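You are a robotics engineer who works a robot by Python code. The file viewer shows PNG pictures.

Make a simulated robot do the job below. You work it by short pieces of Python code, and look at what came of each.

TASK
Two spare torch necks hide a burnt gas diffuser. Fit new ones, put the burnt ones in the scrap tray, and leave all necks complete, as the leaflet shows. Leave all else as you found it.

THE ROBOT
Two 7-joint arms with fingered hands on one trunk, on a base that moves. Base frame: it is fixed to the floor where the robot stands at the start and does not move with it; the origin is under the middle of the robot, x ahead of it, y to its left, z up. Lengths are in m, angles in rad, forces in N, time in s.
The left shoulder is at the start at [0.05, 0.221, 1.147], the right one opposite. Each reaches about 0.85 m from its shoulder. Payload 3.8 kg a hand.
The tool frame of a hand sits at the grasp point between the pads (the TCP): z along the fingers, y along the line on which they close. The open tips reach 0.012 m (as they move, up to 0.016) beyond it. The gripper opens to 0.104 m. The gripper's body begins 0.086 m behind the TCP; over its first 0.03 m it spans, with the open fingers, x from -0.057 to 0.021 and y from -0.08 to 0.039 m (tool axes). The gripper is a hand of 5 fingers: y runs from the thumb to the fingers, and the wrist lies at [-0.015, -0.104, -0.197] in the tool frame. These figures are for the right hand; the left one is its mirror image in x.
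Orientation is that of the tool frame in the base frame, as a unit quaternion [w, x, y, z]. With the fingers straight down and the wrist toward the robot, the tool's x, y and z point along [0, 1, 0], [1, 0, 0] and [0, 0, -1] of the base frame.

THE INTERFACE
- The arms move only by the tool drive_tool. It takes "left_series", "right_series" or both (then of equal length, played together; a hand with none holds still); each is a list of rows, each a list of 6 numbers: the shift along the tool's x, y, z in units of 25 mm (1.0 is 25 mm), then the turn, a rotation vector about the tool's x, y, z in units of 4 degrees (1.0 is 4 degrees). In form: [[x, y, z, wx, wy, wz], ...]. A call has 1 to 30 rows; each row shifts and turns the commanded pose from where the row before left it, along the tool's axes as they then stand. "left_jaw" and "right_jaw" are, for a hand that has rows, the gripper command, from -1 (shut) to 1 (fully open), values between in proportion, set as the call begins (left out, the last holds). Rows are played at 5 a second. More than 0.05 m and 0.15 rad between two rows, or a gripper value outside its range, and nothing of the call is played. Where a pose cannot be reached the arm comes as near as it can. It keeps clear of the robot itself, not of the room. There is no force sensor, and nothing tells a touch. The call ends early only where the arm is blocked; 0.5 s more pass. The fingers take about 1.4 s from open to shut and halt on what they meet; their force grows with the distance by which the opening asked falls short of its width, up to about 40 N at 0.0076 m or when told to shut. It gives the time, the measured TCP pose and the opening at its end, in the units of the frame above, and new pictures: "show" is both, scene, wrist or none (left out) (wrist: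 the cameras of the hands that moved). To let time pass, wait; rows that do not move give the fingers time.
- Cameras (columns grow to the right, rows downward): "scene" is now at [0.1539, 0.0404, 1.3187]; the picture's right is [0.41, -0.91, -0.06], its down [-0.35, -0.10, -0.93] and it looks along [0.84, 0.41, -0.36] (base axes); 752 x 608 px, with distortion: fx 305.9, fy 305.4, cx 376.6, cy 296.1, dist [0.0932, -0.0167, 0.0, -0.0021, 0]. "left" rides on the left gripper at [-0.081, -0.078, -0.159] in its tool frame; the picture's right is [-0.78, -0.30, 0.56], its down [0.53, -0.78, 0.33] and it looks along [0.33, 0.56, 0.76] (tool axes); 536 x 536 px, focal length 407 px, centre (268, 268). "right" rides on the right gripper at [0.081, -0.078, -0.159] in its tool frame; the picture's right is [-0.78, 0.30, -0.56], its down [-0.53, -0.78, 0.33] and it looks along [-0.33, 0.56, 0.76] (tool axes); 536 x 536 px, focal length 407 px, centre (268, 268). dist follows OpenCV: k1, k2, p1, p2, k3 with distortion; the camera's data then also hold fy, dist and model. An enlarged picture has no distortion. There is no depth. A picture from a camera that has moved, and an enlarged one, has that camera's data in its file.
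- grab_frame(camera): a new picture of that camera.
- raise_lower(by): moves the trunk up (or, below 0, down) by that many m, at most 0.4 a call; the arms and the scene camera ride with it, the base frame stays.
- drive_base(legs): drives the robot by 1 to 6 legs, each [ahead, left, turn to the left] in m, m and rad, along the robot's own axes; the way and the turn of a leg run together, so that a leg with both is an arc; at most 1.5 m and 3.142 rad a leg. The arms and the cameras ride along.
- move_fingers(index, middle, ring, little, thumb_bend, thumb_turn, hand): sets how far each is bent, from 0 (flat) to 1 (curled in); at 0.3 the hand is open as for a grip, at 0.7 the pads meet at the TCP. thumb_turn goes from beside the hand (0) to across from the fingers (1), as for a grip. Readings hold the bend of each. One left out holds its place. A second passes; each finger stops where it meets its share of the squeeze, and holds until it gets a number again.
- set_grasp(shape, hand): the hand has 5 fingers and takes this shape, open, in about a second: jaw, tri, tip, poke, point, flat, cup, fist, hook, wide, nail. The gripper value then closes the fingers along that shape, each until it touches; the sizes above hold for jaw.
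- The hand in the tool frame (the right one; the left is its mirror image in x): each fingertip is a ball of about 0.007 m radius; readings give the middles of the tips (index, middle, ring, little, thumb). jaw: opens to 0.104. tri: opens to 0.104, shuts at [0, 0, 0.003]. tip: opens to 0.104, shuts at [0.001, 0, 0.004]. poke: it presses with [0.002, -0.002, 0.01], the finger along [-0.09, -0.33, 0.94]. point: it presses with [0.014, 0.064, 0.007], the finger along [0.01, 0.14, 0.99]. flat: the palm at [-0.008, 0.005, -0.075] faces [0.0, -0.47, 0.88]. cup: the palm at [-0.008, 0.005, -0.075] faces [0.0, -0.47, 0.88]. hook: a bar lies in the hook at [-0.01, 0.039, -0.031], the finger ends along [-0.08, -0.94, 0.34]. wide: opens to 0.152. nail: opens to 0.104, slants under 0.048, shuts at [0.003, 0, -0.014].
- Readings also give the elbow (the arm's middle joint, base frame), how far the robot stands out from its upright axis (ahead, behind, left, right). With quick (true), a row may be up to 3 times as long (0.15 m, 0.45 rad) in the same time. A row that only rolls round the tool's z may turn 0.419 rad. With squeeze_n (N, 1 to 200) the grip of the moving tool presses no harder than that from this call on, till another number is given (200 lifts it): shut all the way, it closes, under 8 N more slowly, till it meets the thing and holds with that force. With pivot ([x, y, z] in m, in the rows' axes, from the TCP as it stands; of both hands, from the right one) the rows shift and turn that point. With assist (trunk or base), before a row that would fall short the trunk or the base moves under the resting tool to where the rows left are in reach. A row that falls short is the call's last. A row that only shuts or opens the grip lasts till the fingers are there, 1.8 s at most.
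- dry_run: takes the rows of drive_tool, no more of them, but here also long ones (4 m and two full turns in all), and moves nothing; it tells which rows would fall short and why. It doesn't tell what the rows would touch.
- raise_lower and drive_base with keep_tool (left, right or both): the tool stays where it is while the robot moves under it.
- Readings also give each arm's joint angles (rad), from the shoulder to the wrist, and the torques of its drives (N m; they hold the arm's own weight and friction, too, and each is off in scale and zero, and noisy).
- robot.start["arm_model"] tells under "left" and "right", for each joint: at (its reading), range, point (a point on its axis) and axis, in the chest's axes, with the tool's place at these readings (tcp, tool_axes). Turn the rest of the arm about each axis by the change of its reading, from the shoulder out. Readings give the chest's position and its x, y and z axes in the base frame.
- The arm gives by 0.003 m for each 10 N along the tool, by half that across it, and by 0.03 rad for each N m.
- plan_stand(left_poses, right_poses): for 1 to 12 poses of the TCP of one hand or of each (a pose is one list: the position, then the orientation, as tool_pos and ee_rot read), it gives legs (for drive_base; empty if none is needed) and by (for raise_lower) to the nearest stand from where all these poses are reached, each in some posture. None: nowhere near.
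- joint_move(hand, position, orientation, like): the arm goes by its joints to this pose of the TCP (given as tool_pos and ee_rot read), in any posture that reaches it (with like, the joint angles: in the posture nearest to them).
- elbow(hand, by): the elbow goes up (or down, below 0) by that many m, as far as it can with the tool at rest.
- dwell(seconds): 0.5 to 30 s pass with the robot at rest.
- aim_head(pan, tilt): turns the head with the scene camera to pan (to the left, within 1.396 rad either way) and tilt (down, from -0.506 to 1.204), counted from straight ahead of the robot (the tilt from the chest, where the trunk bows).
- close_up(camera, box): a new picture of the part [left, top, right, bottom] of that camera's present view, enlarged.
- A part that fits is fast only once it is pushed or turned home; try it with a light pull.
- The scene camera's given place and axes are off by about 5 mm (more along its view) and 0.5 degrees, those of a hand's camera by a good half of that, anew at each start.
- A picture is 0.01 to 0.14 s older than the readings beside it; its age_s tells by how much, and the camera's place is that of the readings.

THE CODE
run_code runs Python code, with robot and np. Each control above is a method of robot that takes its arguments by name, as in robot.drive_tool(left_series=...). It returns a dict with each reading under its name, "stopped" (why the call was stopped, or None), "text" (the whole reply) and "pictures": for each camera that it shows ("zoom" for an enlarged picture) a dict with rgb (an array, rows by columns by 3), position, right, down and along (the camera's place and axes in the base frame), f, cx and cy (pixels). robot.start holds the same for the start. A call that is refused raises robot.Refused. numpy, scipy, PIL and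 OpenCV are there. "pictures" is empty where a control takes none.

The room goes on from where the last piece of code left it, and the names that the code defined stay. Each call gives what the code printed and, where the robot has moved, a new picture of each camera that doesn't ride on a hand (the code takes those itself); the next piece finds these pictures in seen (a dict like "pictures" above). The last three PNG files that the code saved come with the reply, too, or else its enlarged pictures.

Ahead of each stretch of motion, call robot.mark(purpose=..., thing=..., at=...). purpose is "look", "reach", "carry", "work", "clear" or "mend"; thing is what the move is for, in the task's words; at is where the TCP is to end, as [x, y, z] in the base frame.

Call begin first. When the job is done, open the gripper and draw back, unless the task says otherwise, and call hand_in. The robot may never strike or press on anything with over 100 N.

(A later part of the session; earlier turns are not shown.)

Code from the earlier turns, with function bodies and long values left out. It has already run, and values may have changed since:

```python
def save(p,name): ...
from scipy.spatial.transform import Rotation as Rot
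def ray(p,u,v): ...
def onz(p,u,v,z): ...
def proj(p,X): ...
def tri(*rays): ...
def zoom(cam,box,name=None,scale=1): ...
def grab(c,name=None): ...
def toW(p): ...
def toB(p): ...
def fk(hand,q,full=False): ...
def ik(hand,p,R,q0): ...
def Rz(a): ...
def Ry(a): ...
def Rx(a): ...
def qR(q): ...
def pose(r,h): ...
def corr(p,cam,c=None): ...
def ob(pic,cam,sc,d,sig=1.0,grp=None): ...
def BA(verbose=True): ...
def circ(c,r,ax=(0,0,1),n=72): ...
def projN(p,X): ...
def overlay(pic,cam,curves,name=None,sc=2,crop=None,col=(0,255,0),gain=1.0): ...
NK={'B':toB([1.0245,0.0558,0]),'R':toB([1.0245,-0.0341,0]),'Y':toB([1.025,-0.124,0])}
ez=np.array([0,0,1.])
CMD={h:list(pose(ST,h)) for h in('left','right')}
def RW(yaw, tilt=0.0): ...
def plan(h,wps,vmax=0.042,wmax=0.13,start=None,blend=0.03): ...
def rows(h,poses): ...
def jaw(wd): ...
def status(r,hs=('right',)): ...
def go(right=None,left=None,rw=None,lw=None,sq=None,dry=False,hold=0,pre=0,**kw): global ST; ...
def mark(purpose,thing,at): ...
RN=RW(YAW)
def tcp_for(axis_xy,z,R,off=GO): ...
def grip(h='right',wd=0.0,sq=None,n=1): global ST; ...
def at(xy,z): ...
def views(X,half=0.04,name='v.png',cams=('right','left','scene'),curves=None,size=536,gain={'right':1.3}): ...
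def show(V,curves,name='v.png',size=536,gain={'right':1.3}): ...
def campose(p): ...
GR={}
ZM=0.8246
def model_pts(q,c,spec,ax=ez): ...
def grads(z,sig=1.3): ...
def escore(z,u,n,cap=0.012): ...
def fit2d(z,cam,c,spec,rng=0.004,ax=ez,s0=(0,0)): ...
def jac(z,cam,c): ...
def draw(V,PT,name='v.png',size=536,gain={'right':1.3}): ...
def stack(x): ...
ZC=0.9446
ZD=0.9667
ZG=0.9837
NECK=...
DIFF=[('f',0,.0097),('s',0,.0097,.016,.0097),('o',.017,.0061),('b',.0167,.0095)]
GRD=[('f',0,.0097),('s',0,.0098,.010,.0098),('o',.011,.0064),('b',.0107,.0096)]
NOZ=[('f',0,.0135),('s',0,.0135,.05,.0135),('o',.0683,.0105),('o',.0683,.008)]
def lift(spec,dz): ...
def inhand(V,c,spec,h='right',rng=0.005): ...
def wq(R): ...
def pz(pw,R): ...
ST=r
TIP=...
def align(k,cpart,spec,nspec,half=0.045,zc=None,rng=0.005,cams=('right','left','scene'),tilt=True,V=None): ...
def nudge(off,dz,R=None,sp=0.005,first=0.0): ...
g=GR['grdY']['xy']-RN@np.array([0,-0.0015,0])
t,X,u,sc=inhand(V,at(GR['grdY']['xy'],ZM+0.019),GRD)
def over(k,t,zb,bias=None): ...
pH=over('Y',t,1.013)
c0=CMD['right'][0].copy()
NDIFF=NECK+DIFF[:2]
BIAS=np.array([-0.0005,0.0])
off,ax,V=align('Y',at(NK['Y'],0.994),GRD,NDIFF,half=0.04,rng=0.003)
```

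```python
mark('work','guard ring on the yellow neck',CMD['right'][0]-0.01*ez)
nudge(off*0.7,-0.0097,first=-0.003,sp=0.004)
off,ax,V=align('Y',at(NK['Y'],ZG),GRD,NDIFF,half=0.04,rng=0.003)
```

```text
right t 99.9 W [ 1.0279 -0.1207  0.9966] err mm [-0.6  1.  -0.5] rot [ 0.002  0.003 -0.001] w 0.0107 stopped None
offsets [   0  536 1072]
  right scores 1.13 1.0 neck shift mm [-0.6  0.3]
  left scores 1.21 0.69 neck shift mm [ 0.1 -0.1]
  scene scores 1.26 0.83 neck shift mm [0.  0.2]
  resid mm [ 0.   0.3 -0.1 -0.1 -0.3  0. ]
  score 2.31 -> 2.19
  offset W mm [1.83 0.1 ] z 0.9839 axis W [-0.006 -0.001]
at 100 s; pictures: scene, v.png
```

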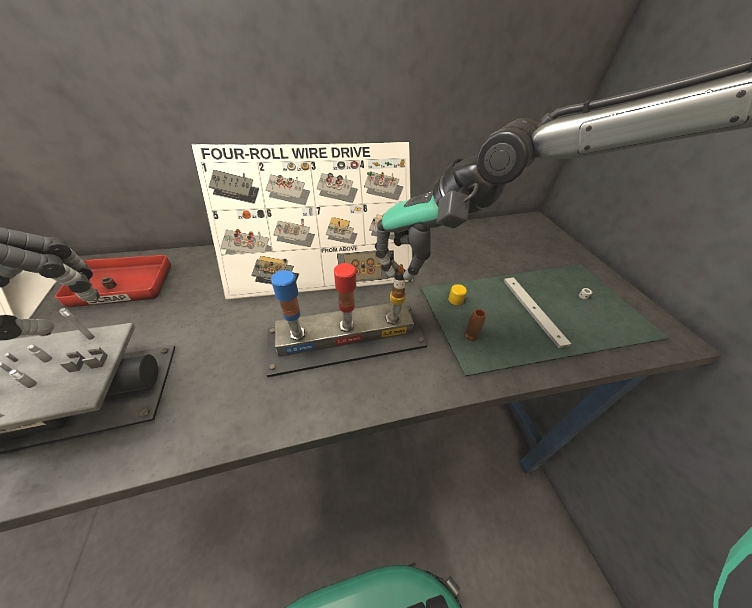

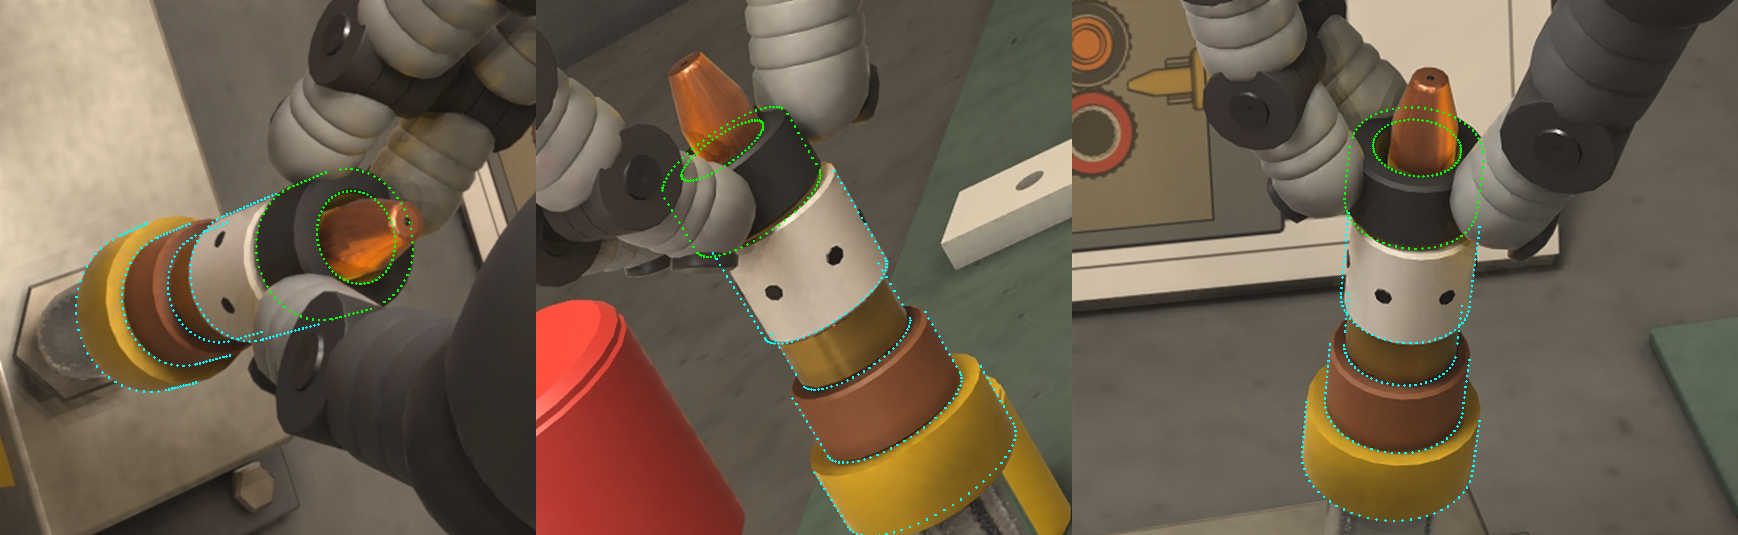

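```python
go(right=[(CMD['right'][0]-np.array([off[0],off[1],0])*0.85,RN,0.003)])
off,ax,V=align('Y',at(NK['Y'],ZG),GRD,NDIFF,half=0.04,rng=0.003)
```

```text
right t 100.5 W [ 1.0266 -0.1208  0.9962] err mm [-0.3  1.1 -0.9] rot [ 0.002  0.003 -0.001] w 0.0107 stopped None
offsets [   0  536 1072]
  right scores 1.03 0.95 neck shift mm [-2.1  0.6]
  left scores 1.17 0.6 neck shift mm [ 0.1 -0.1]
  scene scores 1.22 0.84 neck shift mm [0.  0.2]
  resid mm [ 0.   0.3  0.  -0.1 -0.3 -0.1]
  score 1.95 -> 1.68
  offset W mm [-0.24  0.68] z 0.9843 axis W [-0.034  0.023]
at 101 s; pictures: scene, v.png
```

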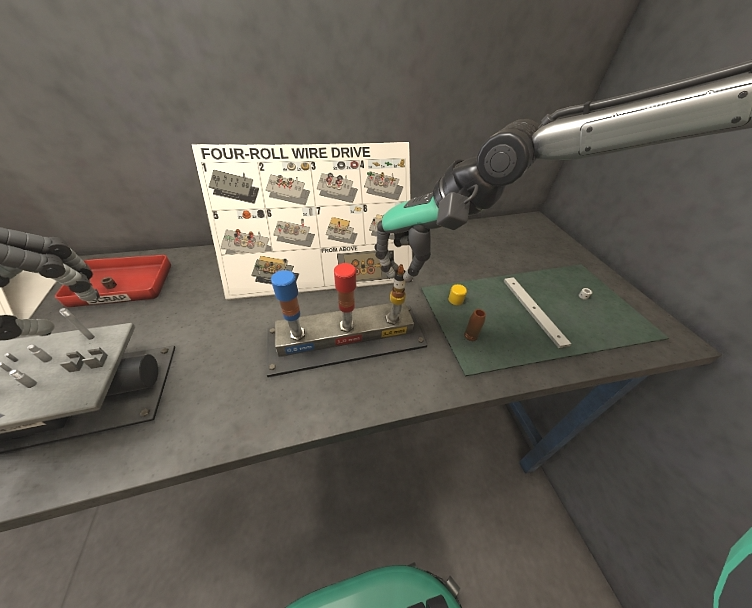

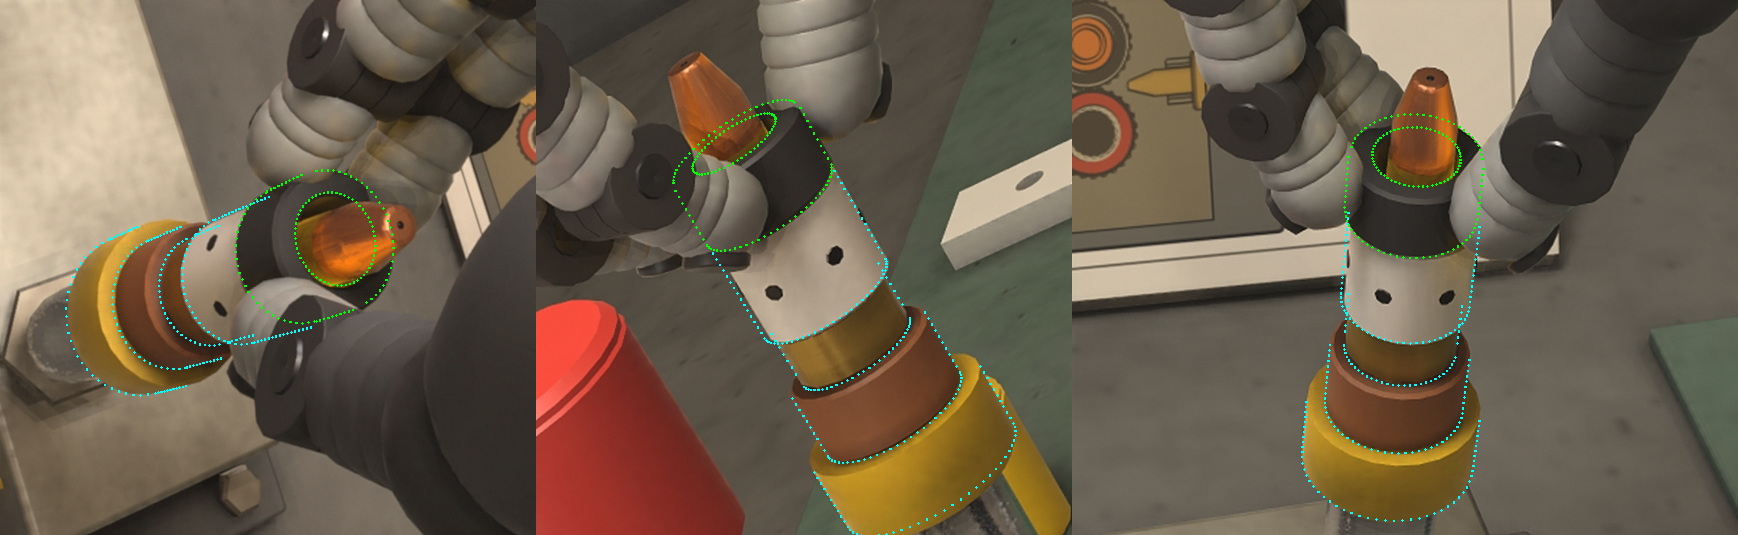

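```python
mark('clear','guard ring on the yellow neck',at(NK['Y'],1.04))
grip(wd=0.044)
off,ax,V=align('Y',at(NK['Y'],ZG),GRD,NDIFF,half=0.04,rng=0.003,tilt=False)
```

```text
right t 102.3 W [ 1.0265 -0.1207  0.996 ] err mm [-0.4  1.1 -1.1] rot [ 0.002  0.003 -0.001] w 0.0434 stopped None
 tips [0.01, 0.0282, 0.0036] [-0.009, 0.0288, 0.0041] [-0.0006, -0.0303, 0.0033]
offsets [   0  536 1072]
  right scores 1.15 1.2 neck shift mm [-2.1  0.6]
  left scores 1.28 1.05 neck shift mm [ 0.2 -0. ]
  scene scores 1.35 1.31 neck shift mm [0.1 0.2]
  resid mm [ 0.1  0.   0.1 -0.  -0.1 -0. ]
  offset W mm [-0.8   0.52] z 0.9841 axis W [0. 0.]
at 102 s; pictures: scene, v.png
```

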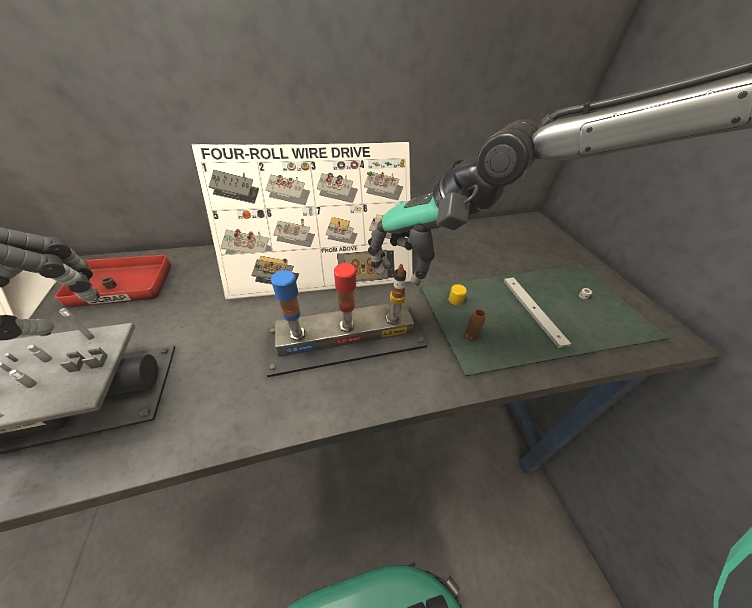

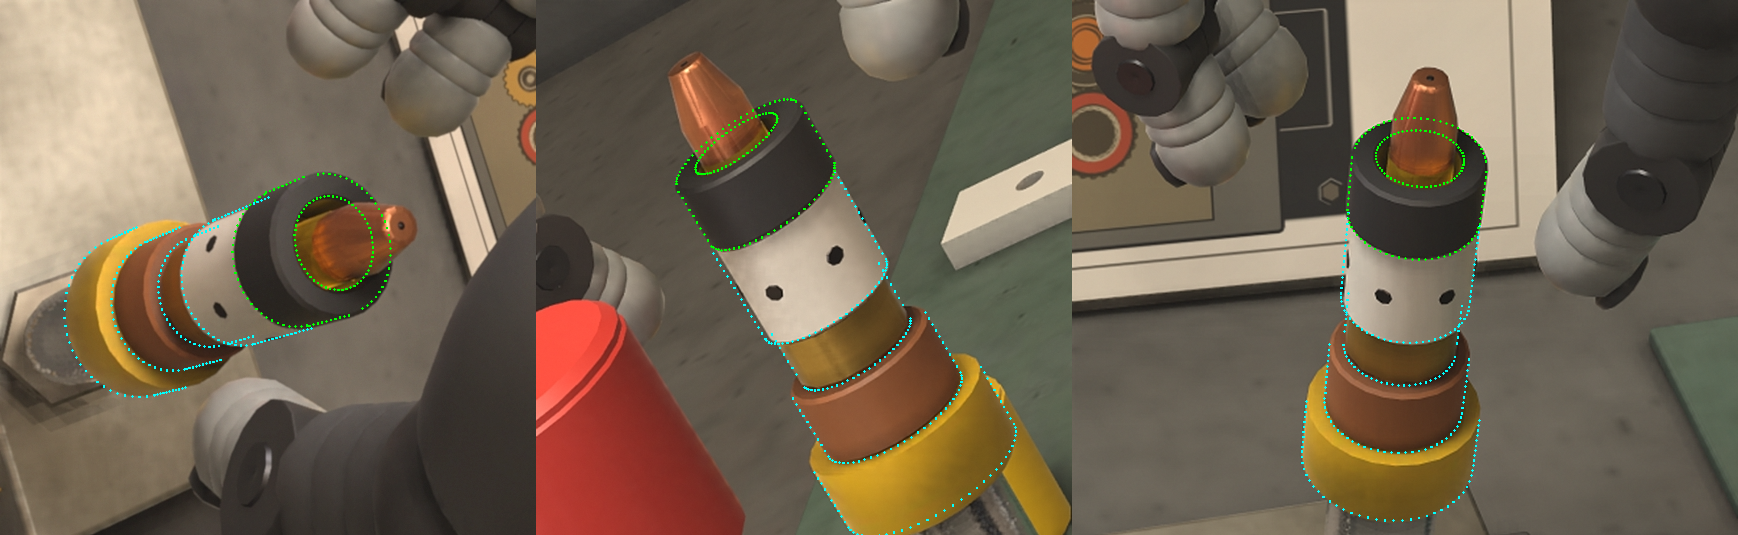

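```python
g=GR['nozY']['xy']-RN@np.array([0,-0.001,0]);c0=CMD['right'][0].copy();p=at(g,ZM+0.044)
mark('reach','nozzle of the yellow neck',p)
go(right=[(at(c0,1.04),RN,0.02),(at(0.45*c0+0.55*g,1.035),RN,0.04),(at(g,0.96),RN),(at(g,0.915),RN,0.03),(p,RN,0.016)])
V=views(at(g,ZM+0.03),0.055,cams=('right','scene'))
t,X,u,sc=inhand(V,at(GR['nozY']['xy'],ZM),NOZ);print('nozzle in tool',t,toW(X),sc)
draw(V,{'right':[(u,(0,255,0))]})
```

```text
right t 105.4 W [ 0.9944 -0.2785  0.8706] err mm [-3.8  0.7  2. ] rot [ 0.002  0.003 -0.001] w 0.0432 stopped None
offsets [  0 536]
nozzle in tool [-0.0011 -0.0001  0.0459] [ 0.9949 -0.2788  0.8246] 1.2226355387482304
at 105 s; pictures: scene, v.png
```

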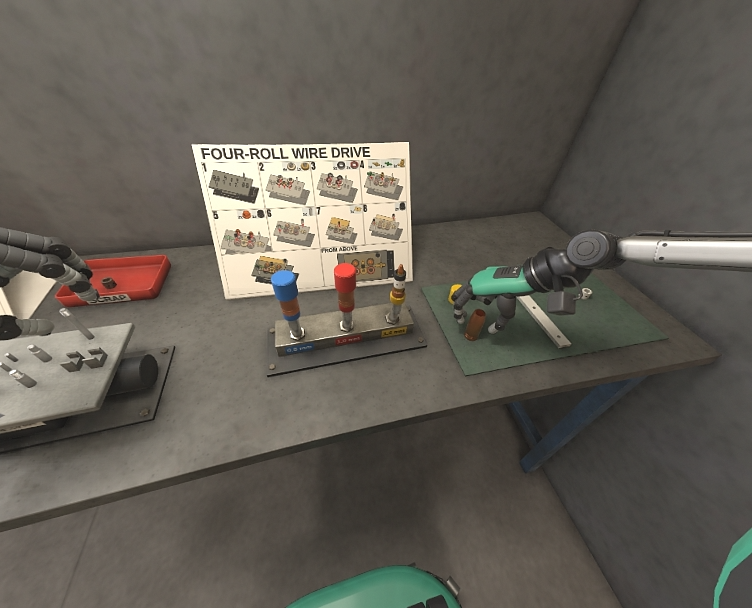

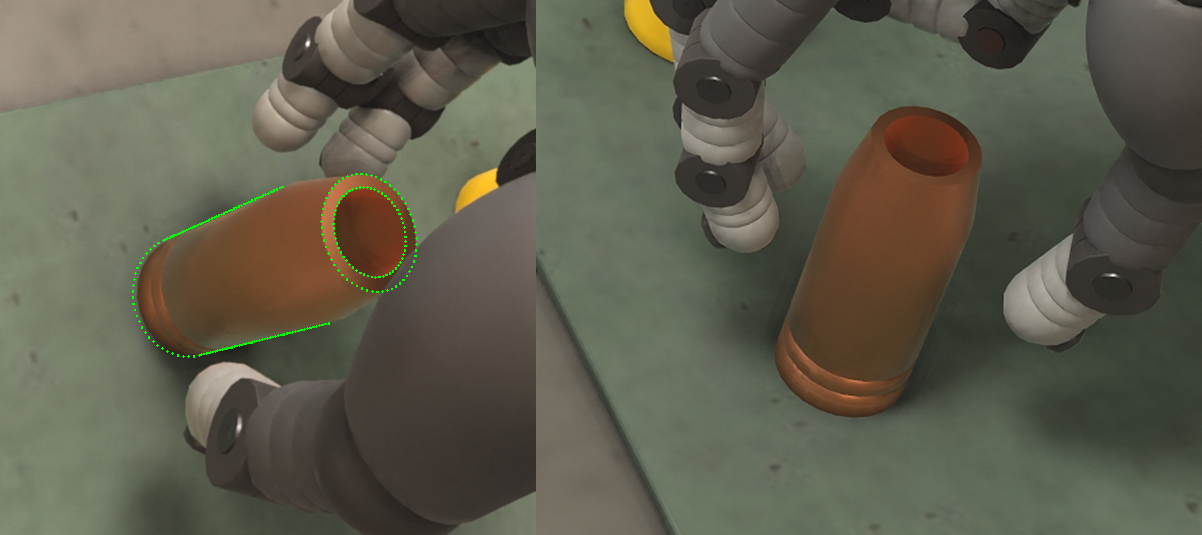

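```python
grip(sq=25)
V=views(at(g,ZM+0.03),0.055,cams=('right',))
t,X,u,sc=inhand(V,at(GR['nozY']['xy'],ZM),NOZ);print('nozzle in tool',t,toW(X),sc)
pH=over('Y',t,1.016);c0=CMD['right'][0].copy()
mark('carry','nozzle to the yellow neck',at(pH,0.989))
go(right=[(at(c0,0.89),RN,0.012),(at(c0,0.95),RN,0.035),(at(0.55*c0+0.45*pH,1.07),RN),(at(pH,1.08),RN,0.03),(pH,RN,0.012)])
print(ST['right_fingertips'])
NFULL=NECK+DIFF[:2]
off,ax,V=align('Y',at(NK['Y'],1.016),NOZ,NFULL,half=0.075,zc=1.01)
```

```text
right t 106.9 W [ 0.9954 -0.2794  0.8699] err mm [-2.8 -0.1  1.3] rot [ 0.002  0.003 -0.001] w 0.0191 stopped None
 tips [0.0091, 0.0153, 0.0036] [-0.0085, 0.0184, 0.0031] [-0.0001, -0.0162, 0.0031]
offsets [0]
nozzle in tool [-0.0018  0.0006  0.0458] [ 0.9981 -0.2791  0.8246] 0.6619121974495183
right t 109.8 W [ 1.0261 -0.1223  1.0611] err mm [1.3 0.8 0.1] rot [ 0.002  0.003 -0.001] w 0.0167 stopped None
[[0.01, 0.0138, 0.0036], [-0.0103, 0.0188, 0.0041], [-0.0259, -0.0052, -0.0665], [-0.0374, -0.0065, -0.07], [-0.0002, -0.0152, 0.0025]]
offsets [   0  536 1072]
  right scores 1.46 0.58 neck shift mm [-1.   0.1]
  left scores 1.53 1.08 neck shift mm [ 0.1 -0. ]
  scene scores 1.45 1.19 neck shift mm [-0.1  0.1]
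  resid mm [-0.1  0.2 -0.   0.  -0.1 -0.1]
  score 2.52 -> 2.68
  offset W mm [1.46 0.03] z 1.015 axis W [ 0.049 -0.009]
at 110 s; pictures: scene, v.png
```

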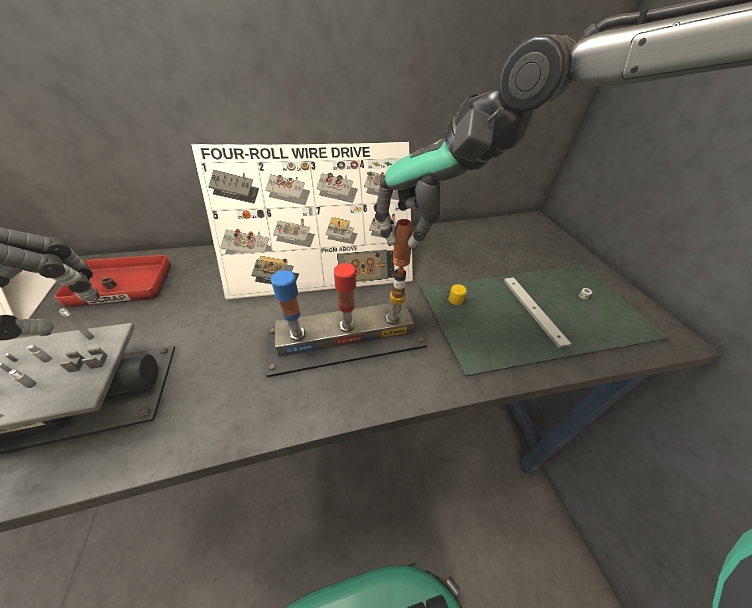

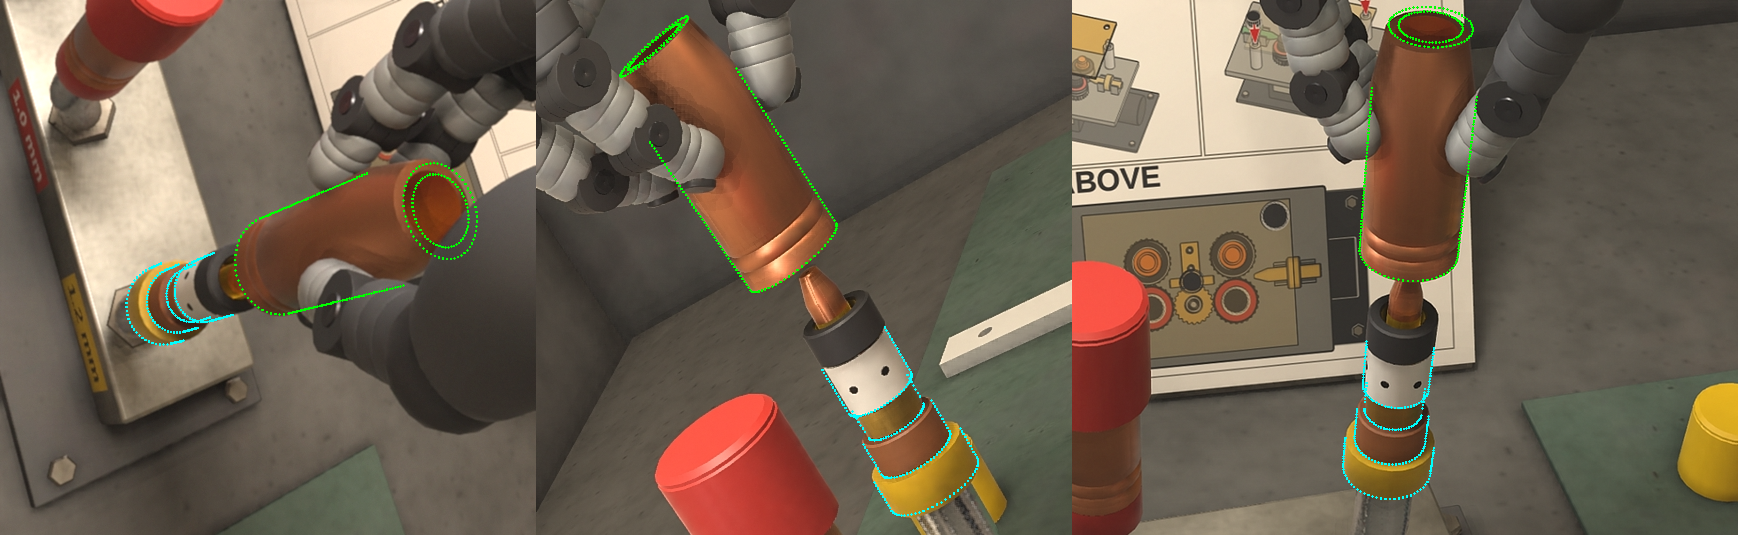

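```python
def setright(k,off,ax,dz,goal=(0,0),gain=1.0,sp=0.006,first=-0.003):
    """turn the hand about the part's base point so that the part is upright, centre it and lower it"""
    p0,R0=CMD['right'];X=at(NK[k],0)+off
    w=np.cross(ax,ez);dR=Rot.from_rotvec(w).as_matrix()
    p1=X+dR@(p0-X)-gain*(np.array([off[0],off[1],0])-toB([goal[0],goal[1],0]))
    return go(right=[(p1+first*ez,dR@R0,0.004),(p1+dz*ez,None,sp)])
setright('Y',off,ax,-0.016,goal=(-0.0004,0.0002),first=-0.006)
off,ax,V=align('Y',at(NK['Y'],0.999),NOZ,NFULL,half=0.066,zc=1.003,rng=0.003)
```

```text
right t 111.1 W [ 1.0209 -0.1216  1.0463] err mm [0.3 0.8 1.6] rot [-0.004 -0.001 -0.001] w 0.0166 stopped None
offsets [   0  536 1072]
  right scores 1.26 0.56 neck shift mm [-0.6 -0.3]
  left scores 1.48 1.16 neck shift mm [ 0.3 -0.1]
  scene scores 1.44 1.19 neck shift mm [0.  0.1]
  resid mm [ 1.7  0.1  1.  -0.5 -1.   0.9]
  score 2.35 -> 1.59
  offset W mm [ 0.69 -0.62] z 0.9997 axis W [-0.049  0.03 ]
at 111 s; pictures: scene, v.png
```

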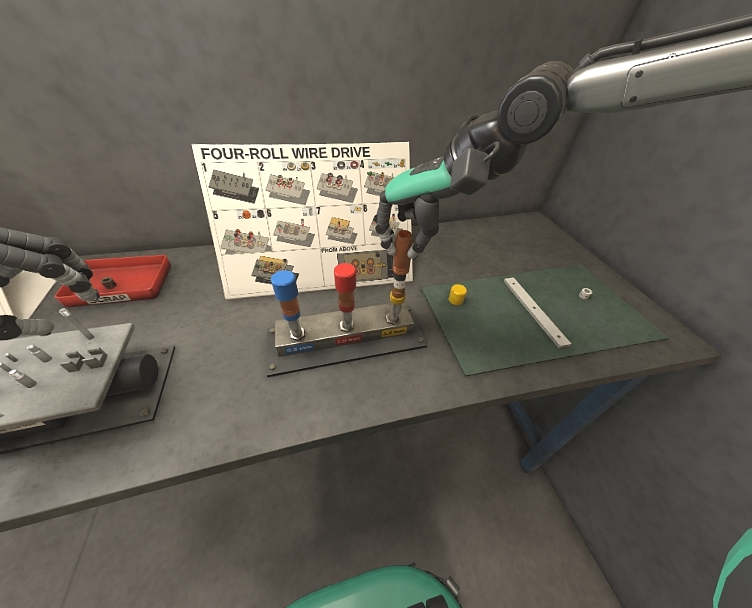

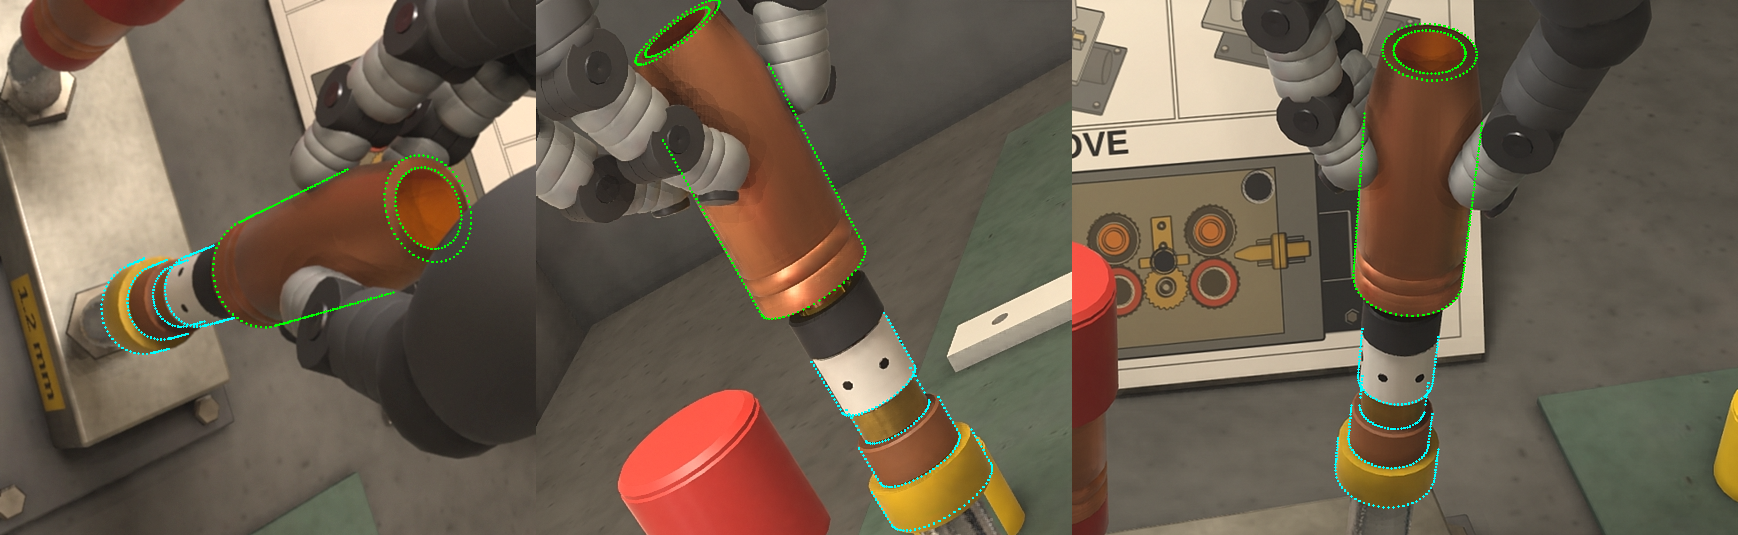

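```python
NOZB=[('f',0,.0135),('s',0,.0135,.02,.0135)]
def NOZT(L=.0683,ro=.0105,ri=.008): return [('o',L,ro),('o',L,ri),('s',L-.016,.0133,L-.001,ro)]
V0=GR['nozY']['V'];cn=at(NK['Y'],ZD);COL=NECK[:2]
for c,z in V0.items():
    sn=fit2d(z,c,at(NK['Y'],ZC),lift(COL,ZD-ZC)+NOZB,0.004)[0];q=corr(z,c);best=[]
    for L in np.arange(.066,.071,.00025):
        for ro in (.0102,.0105,.0108):
            for ri in (.0077,.008,.0083):
                u,n=model_pts(q,at(NK['Y'],ZC),NOZT(L,ro,ri));best.append((escore(z,u+sn,n),L,ro,ri))
    print(c,sn,np.array(max(best)))
def two(V,k,cpart,nspec,specB,specT,L,cams=('left','scene'),rng=0.004):
    cn=at(NK[k],ZD);res=[];PT={c:[] for c in V};SN={}
    for c in cams:
        SN[c],_,un=fit2d(V[c],c,cn,nspec,0.004);PT[c].append((un,(0,255,255)))
    for spec,h in((specB,0.005),(specT,L)):
        A=[];b=[];cc=np.array(cpart)+h*ez
        for c in cams:
            z=V[c];Jp=jac(z,c,cc);base=Jp@np.linalg.pinv(jac(z,c,cn))@SN[c]
            sp,sc,up=fit2d(z,c,cc,lift(spec,-h),rng,s0=base);k_=np.linalg.norm(Jp,2);A.append(Jp/k_);b.append((sp-base)/k_);PT[c].append((up,(0,255,0)))
        A=np.vstack(A);b=np.concatenate(b);d=np.linalg.lstsq(A,b,rcond=None)[0];res.append(cc+d)
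        print('  h',h,'W mm',np.round(toW(cc+d-at(NK[k],0))[:2]*1000,2),'base z',round(cc[2]+d[2]-h,4),'resid',np.round((A@d-b)*1000,1))
    ax=res[1]-res[0];ax/=np.linalg.norm(ax);off=res[0]-0.005*ax-at(NK[k],0);draw(V,PT)
    print('  offset W mm',np.round(toW(off)[:2]*1000,2),'z',round(off[2],4),'axis W',np.round(toW(ax)[:2],3));return off,ax
two(V0,'Y',at(NK['Y'],ZC),COL,NOZB,NOZT(),.0683)
off,ax=two(V,'Y',at(NK['Y'],0.9997),NFULL,NOZB,NOZT(),.0683)
```

```text
right [-5.4059  4.5941] [1.4112 0.067  0.0105 0.008 ]
left [-6.607 -1.357] [1.2656 0.0683 0.0102 0.008 ]
scene [-1.3369 -0.8369] [1.481  0.0675 0.0105 0.008 ]
  h 0.005 W mm [-0.13  0.02] base z 0.9452 resid [ 0.3  0.1 -0.1 -0.2]
  h 0.0683 W mm [-0.7  -0.08] base z 0.9449 resid [ 0.4  0.1 -0.1 -0.3]
  offset W mm [-0.09  0.03] z 0.9452 axis W [-0.009 -0.002]
  h 0.005 W mm [ 0.18 -0.31] base z 0.9996 resid [ 0.1  0.  -0.  -0.1]
  h 0.0683 W mm [-1.87  1.41] base z 0.9996 resid [ 0.2  0.1 -0.  -0.2]
  offset W mm [ 0.34 -0.45] z 0.9996 axis W [-0.032  0.027]
at 111 s; pictures: v.png
```

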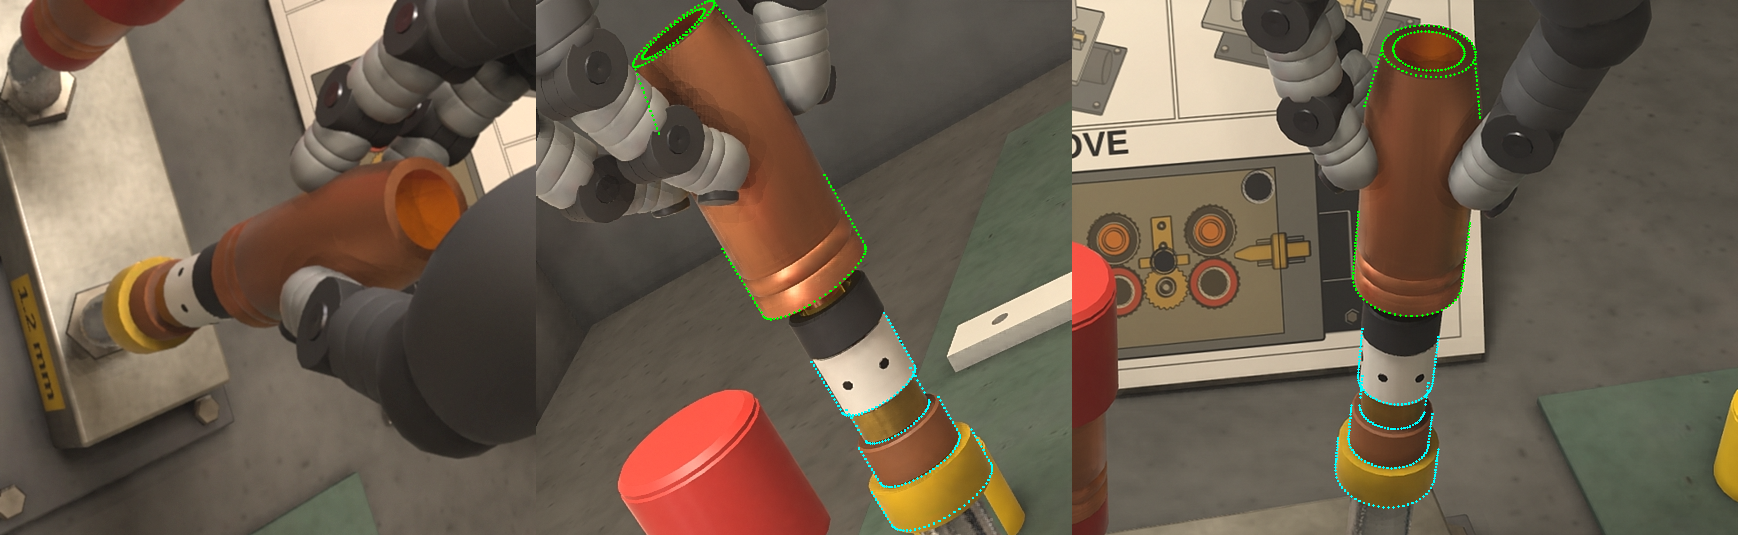

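```python
AXB=toB([-0.009,-0.002,0])
def nozfit(k,zb,nspec,half=0.066):
    V=views(at(NK[k],(zb+0.068+0.933)/2),max(0.05,(zb+0.068-0.933)/2+0.004),cams=('right','left','scene'))
    off,ax=two(V,k,at(NK[k],zb),nspec,NOZB,NOZT(),.0683);return off,ax-AXB,V
setright('Y',off,ax-AXB,-0.003,goal=(-0.0003,0.0002),gain=0.8,first=-0.0015,sp=0.003)
off,ax,V=nozfit('Y',0.9965,NFULL)
```

```text
right t 112.2 W [ 1.0215 -0.1226  1.0409] err mm [ 0.3  0.6 -1. ] rot [ 0.001 -0.002 -0.003] w 0.0164 stopped None
offsets [   0  536 1072]
  h 0.005 W mm [-0.51  0.29] base z 0.9953 resid [ 0.1  0.1 -0.  -0.1]
  h 0.0683 W mm [-1.54  0.26] base z 0.9952 resid [ 0.2  0.1 -0.  -0.2]
  offset W mm [-0.43  0.29] z 0.9953 axis W [-0.016 -0.   ]
at 112 s; pictures: scene, v.png
```

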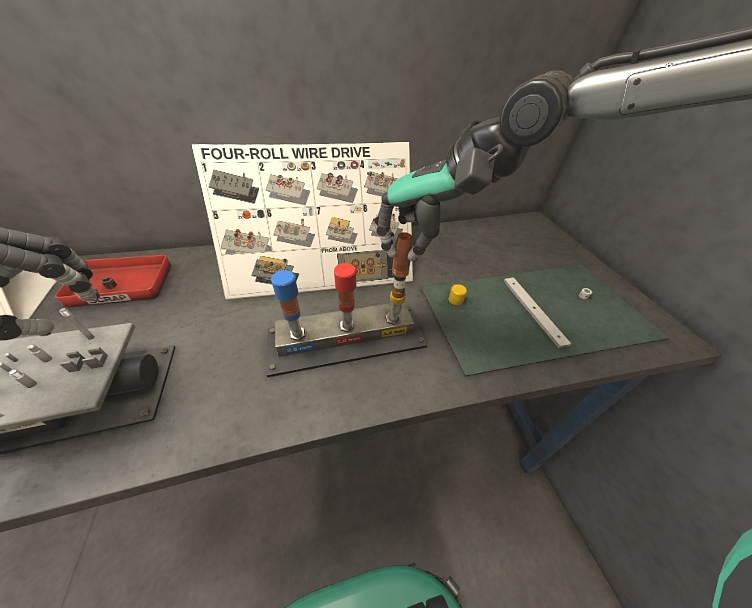

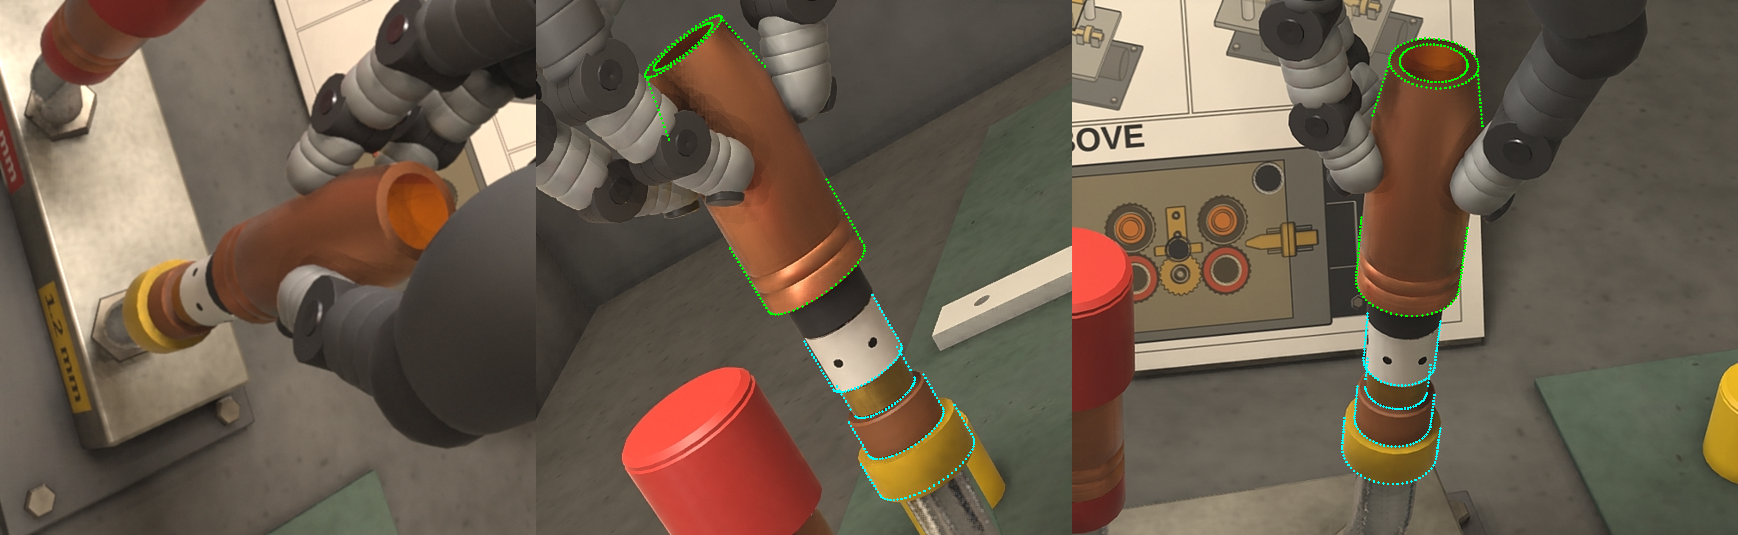

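```python
c0=CMD['right'][0].copy();mark('work','nozzle on the yellow neck',c0-0.052*ez)
go(right=[(c0-0.006*ez,None,0.003),(c0-0.035*ez+toB([0.0002,-0.0001,0]),None,0.007)])
print(ST['right_fingertips'])
off,ax,V=nozfit('Y',0.960,NECK[:4])
```

```text
right t 114.0 W [ 1.0219 -0.1219  1.0061] err mm [ 0.5  1.5 -0.8] rot [ 0.001 -0.002 -0.003] w 0.0166 stopped None
[[0.0099, 0.0127, 0.004], [-0.0097, 0.0179, 0.0038], [-0.0253, -0.004, -0.0651], [-0.0374, -0.0065, -0.07], [0.0006, -0.0152, 0.0041]]
offsets [   0  536 1072]
  h 0.005 W mm [-0.11  0.55] base z 0.961 resid [-0. -0.  0.  0.]
  h 0.0683 W mm [-2.    0.59] base z 0.9609 resid [ 0.  0. -0. -0.]
  offset W mm [0.04 0.55] z 0.961 axis W [-0.03   0.001]
at 114 s; pictures: scene, v.png
```

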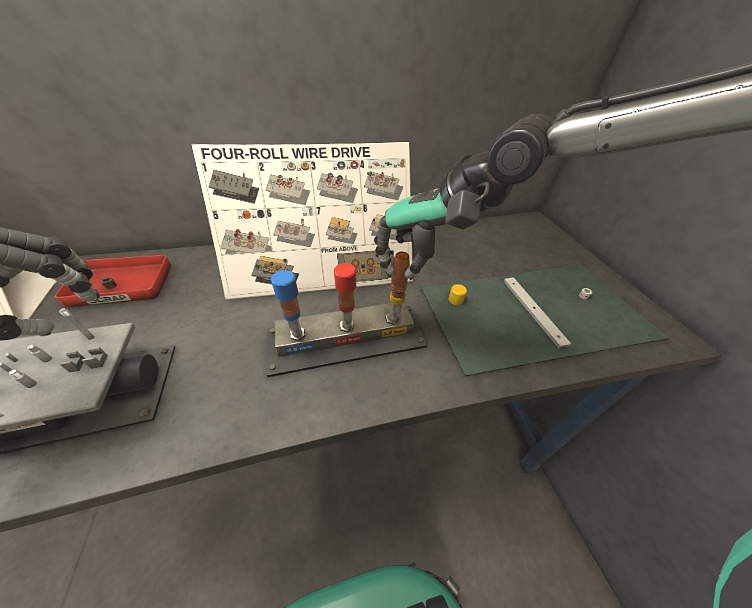

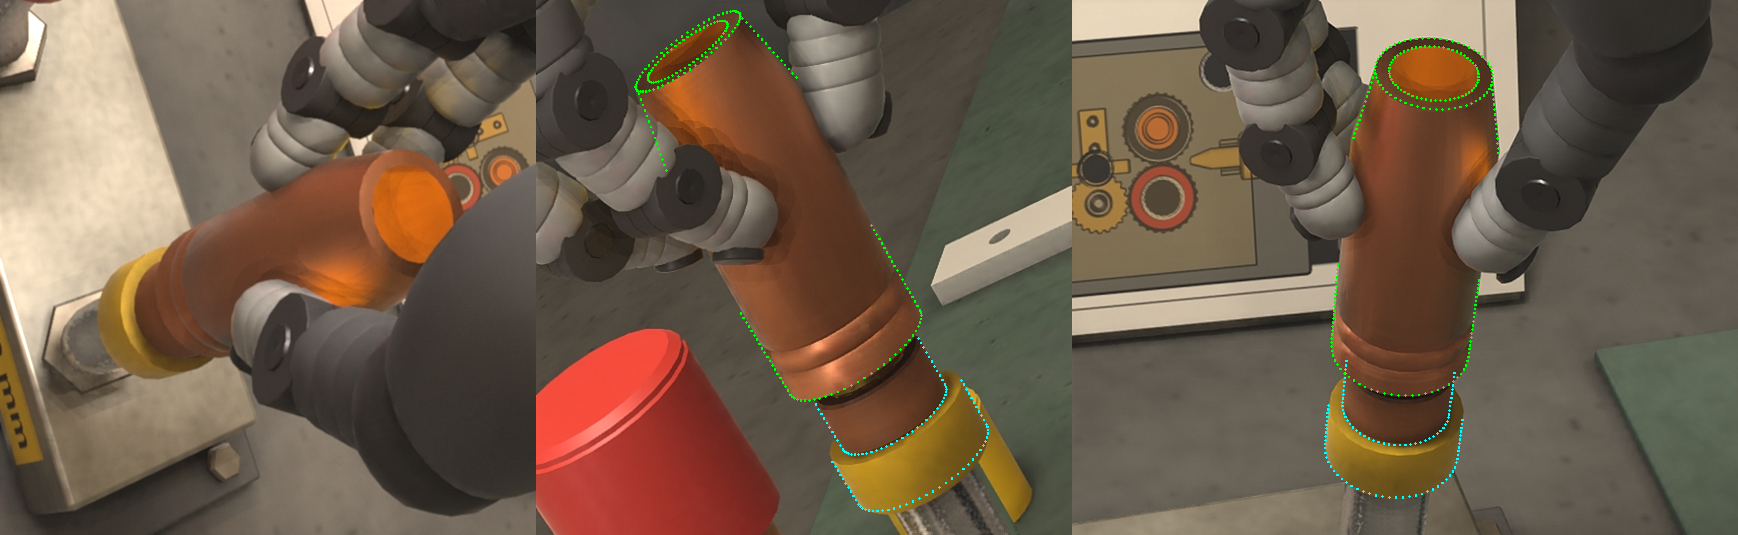

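```python
setright('Y',off,ax*[0.7,0.7,1],-(off[2]-0.9452)-0.004,gain=0.7,first=-0.002,sp=0.004)
print(ST['right_fingertips'],ST['right_joint torques'])
off,ax,V=nozfit('Y',0.9455,COL)
```

```text
right t 115.9 W [ 1.023  -0.1227  0.9929] err mm [1.  1.1 5.7] rot [-0.    -0.008 -0.002] w 0.0175 stopped None
[[0.009, 0.0119, 0.0036], [-0.0092, 0.0171, 0.0022], [-0.0253, -0.004, -0.0651], [-0.0374, -0.0065, -0.07], [0.0006, -0.0152, 0.0041]] [7.46, 4.79, 2.8, -2.12, -0.32, -0.54, -0.12]
offsets [   0  536 1072]
  h 0.005 W mm [-0.99  0.55] base z 0.9487 resid [ 1.5  0.6 -0.2 -1.4]
  h 0.0683 W mm [-0.33 -3.58] base z 0.9482 resid [ 0.3  0.1 -0.  -0.3]
  offset W mm [-1.04  0.88] z 0.9487 axis W [ 0.01  -0.066]
at 116 s; pictures: scene, v.png
```

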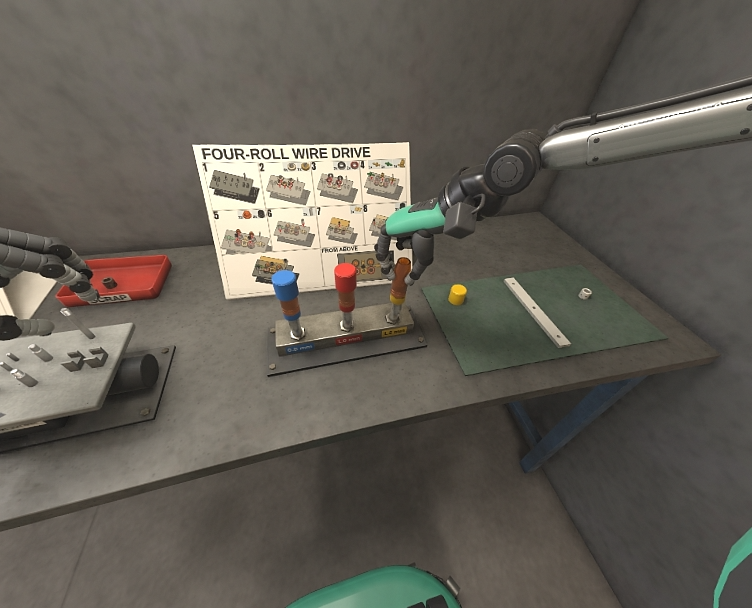

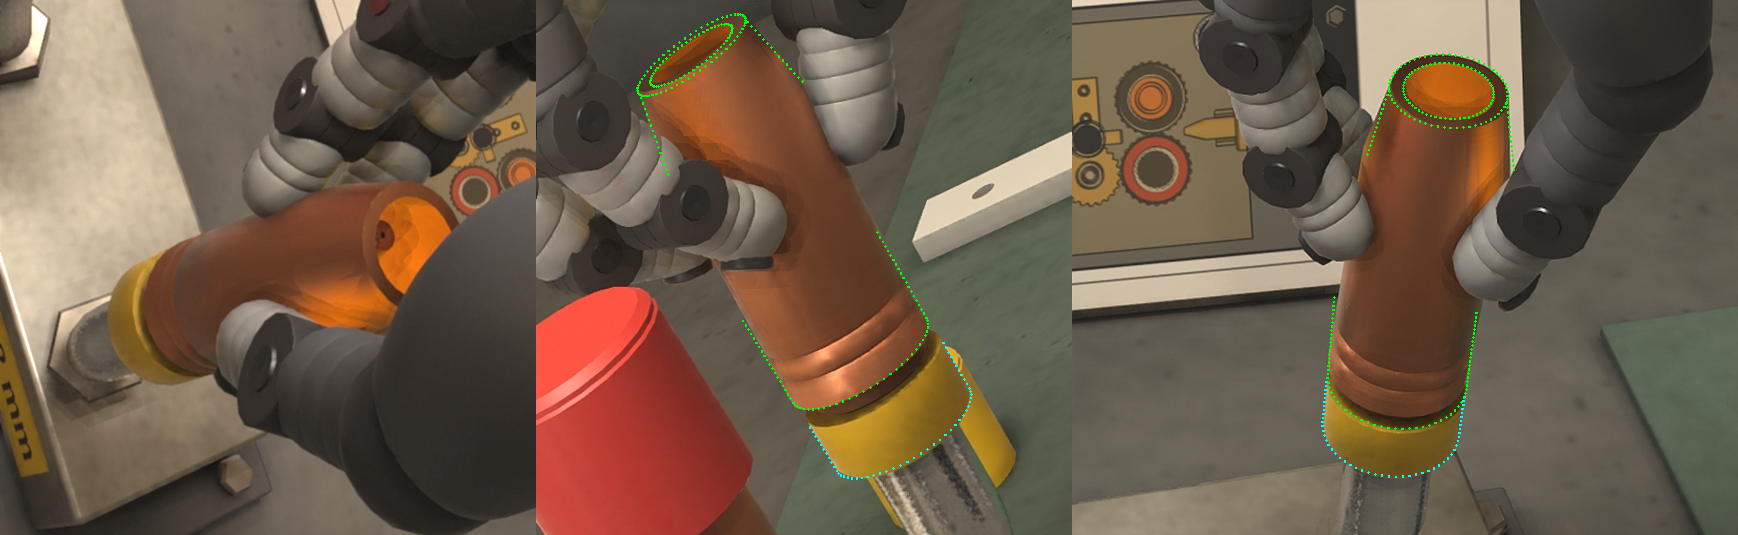

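```python
p0,R0=CMD['right'];X=at(NK['Y'],0.949);dR=Rot.from_rotvec(np.cross(toB([0.005,-0.055,1]),ez)).as_matrix()
p1=X+dR@(p0-X)
go(right=[(p1,dR@R0,0.002),(p1-0.002*ez,None,0.002)],sq=35,rw=0.0)
print(ST['right_fingertips'],ST['right_joint torques'])
off,ax,V=nozfit('Y',0.947,COL)
```

```text
right t 117.3 W [ 1.0193 -0.1196  0.9888] err mm [-2.6  2.2  3.7] rot [ 0.008 -0.008  0.006] w 0.0084 stopped None
[[0.0078, -0.0027, -0.0021], [-0.0094, 0.017, 0.003], [-0.0247, -0.0043, -0.0676], [-0.0374, -0.0065, -0.07], [0.0024, -0.0071, 0.0007]] [10.01, 2.85, 2.53, -5.2, -1.02, -0.03, -0.14]
offsets [   0  536 1072]
  h 0.005 W mm [0.04 0.21] base z 0.9461 resid [ 0.9  0.4 -0.1 -0.9]
  h 0.0683 W mm [ 2.75 -2.85] base z 0.9455 resid [ 0.5  0.2 -0.1 -0.5]
  offset W mm [-0.17  0.46] z 0.9461 axis W [ 0.043 -0.049]
at 117 s; pictures: scene, v.png
```

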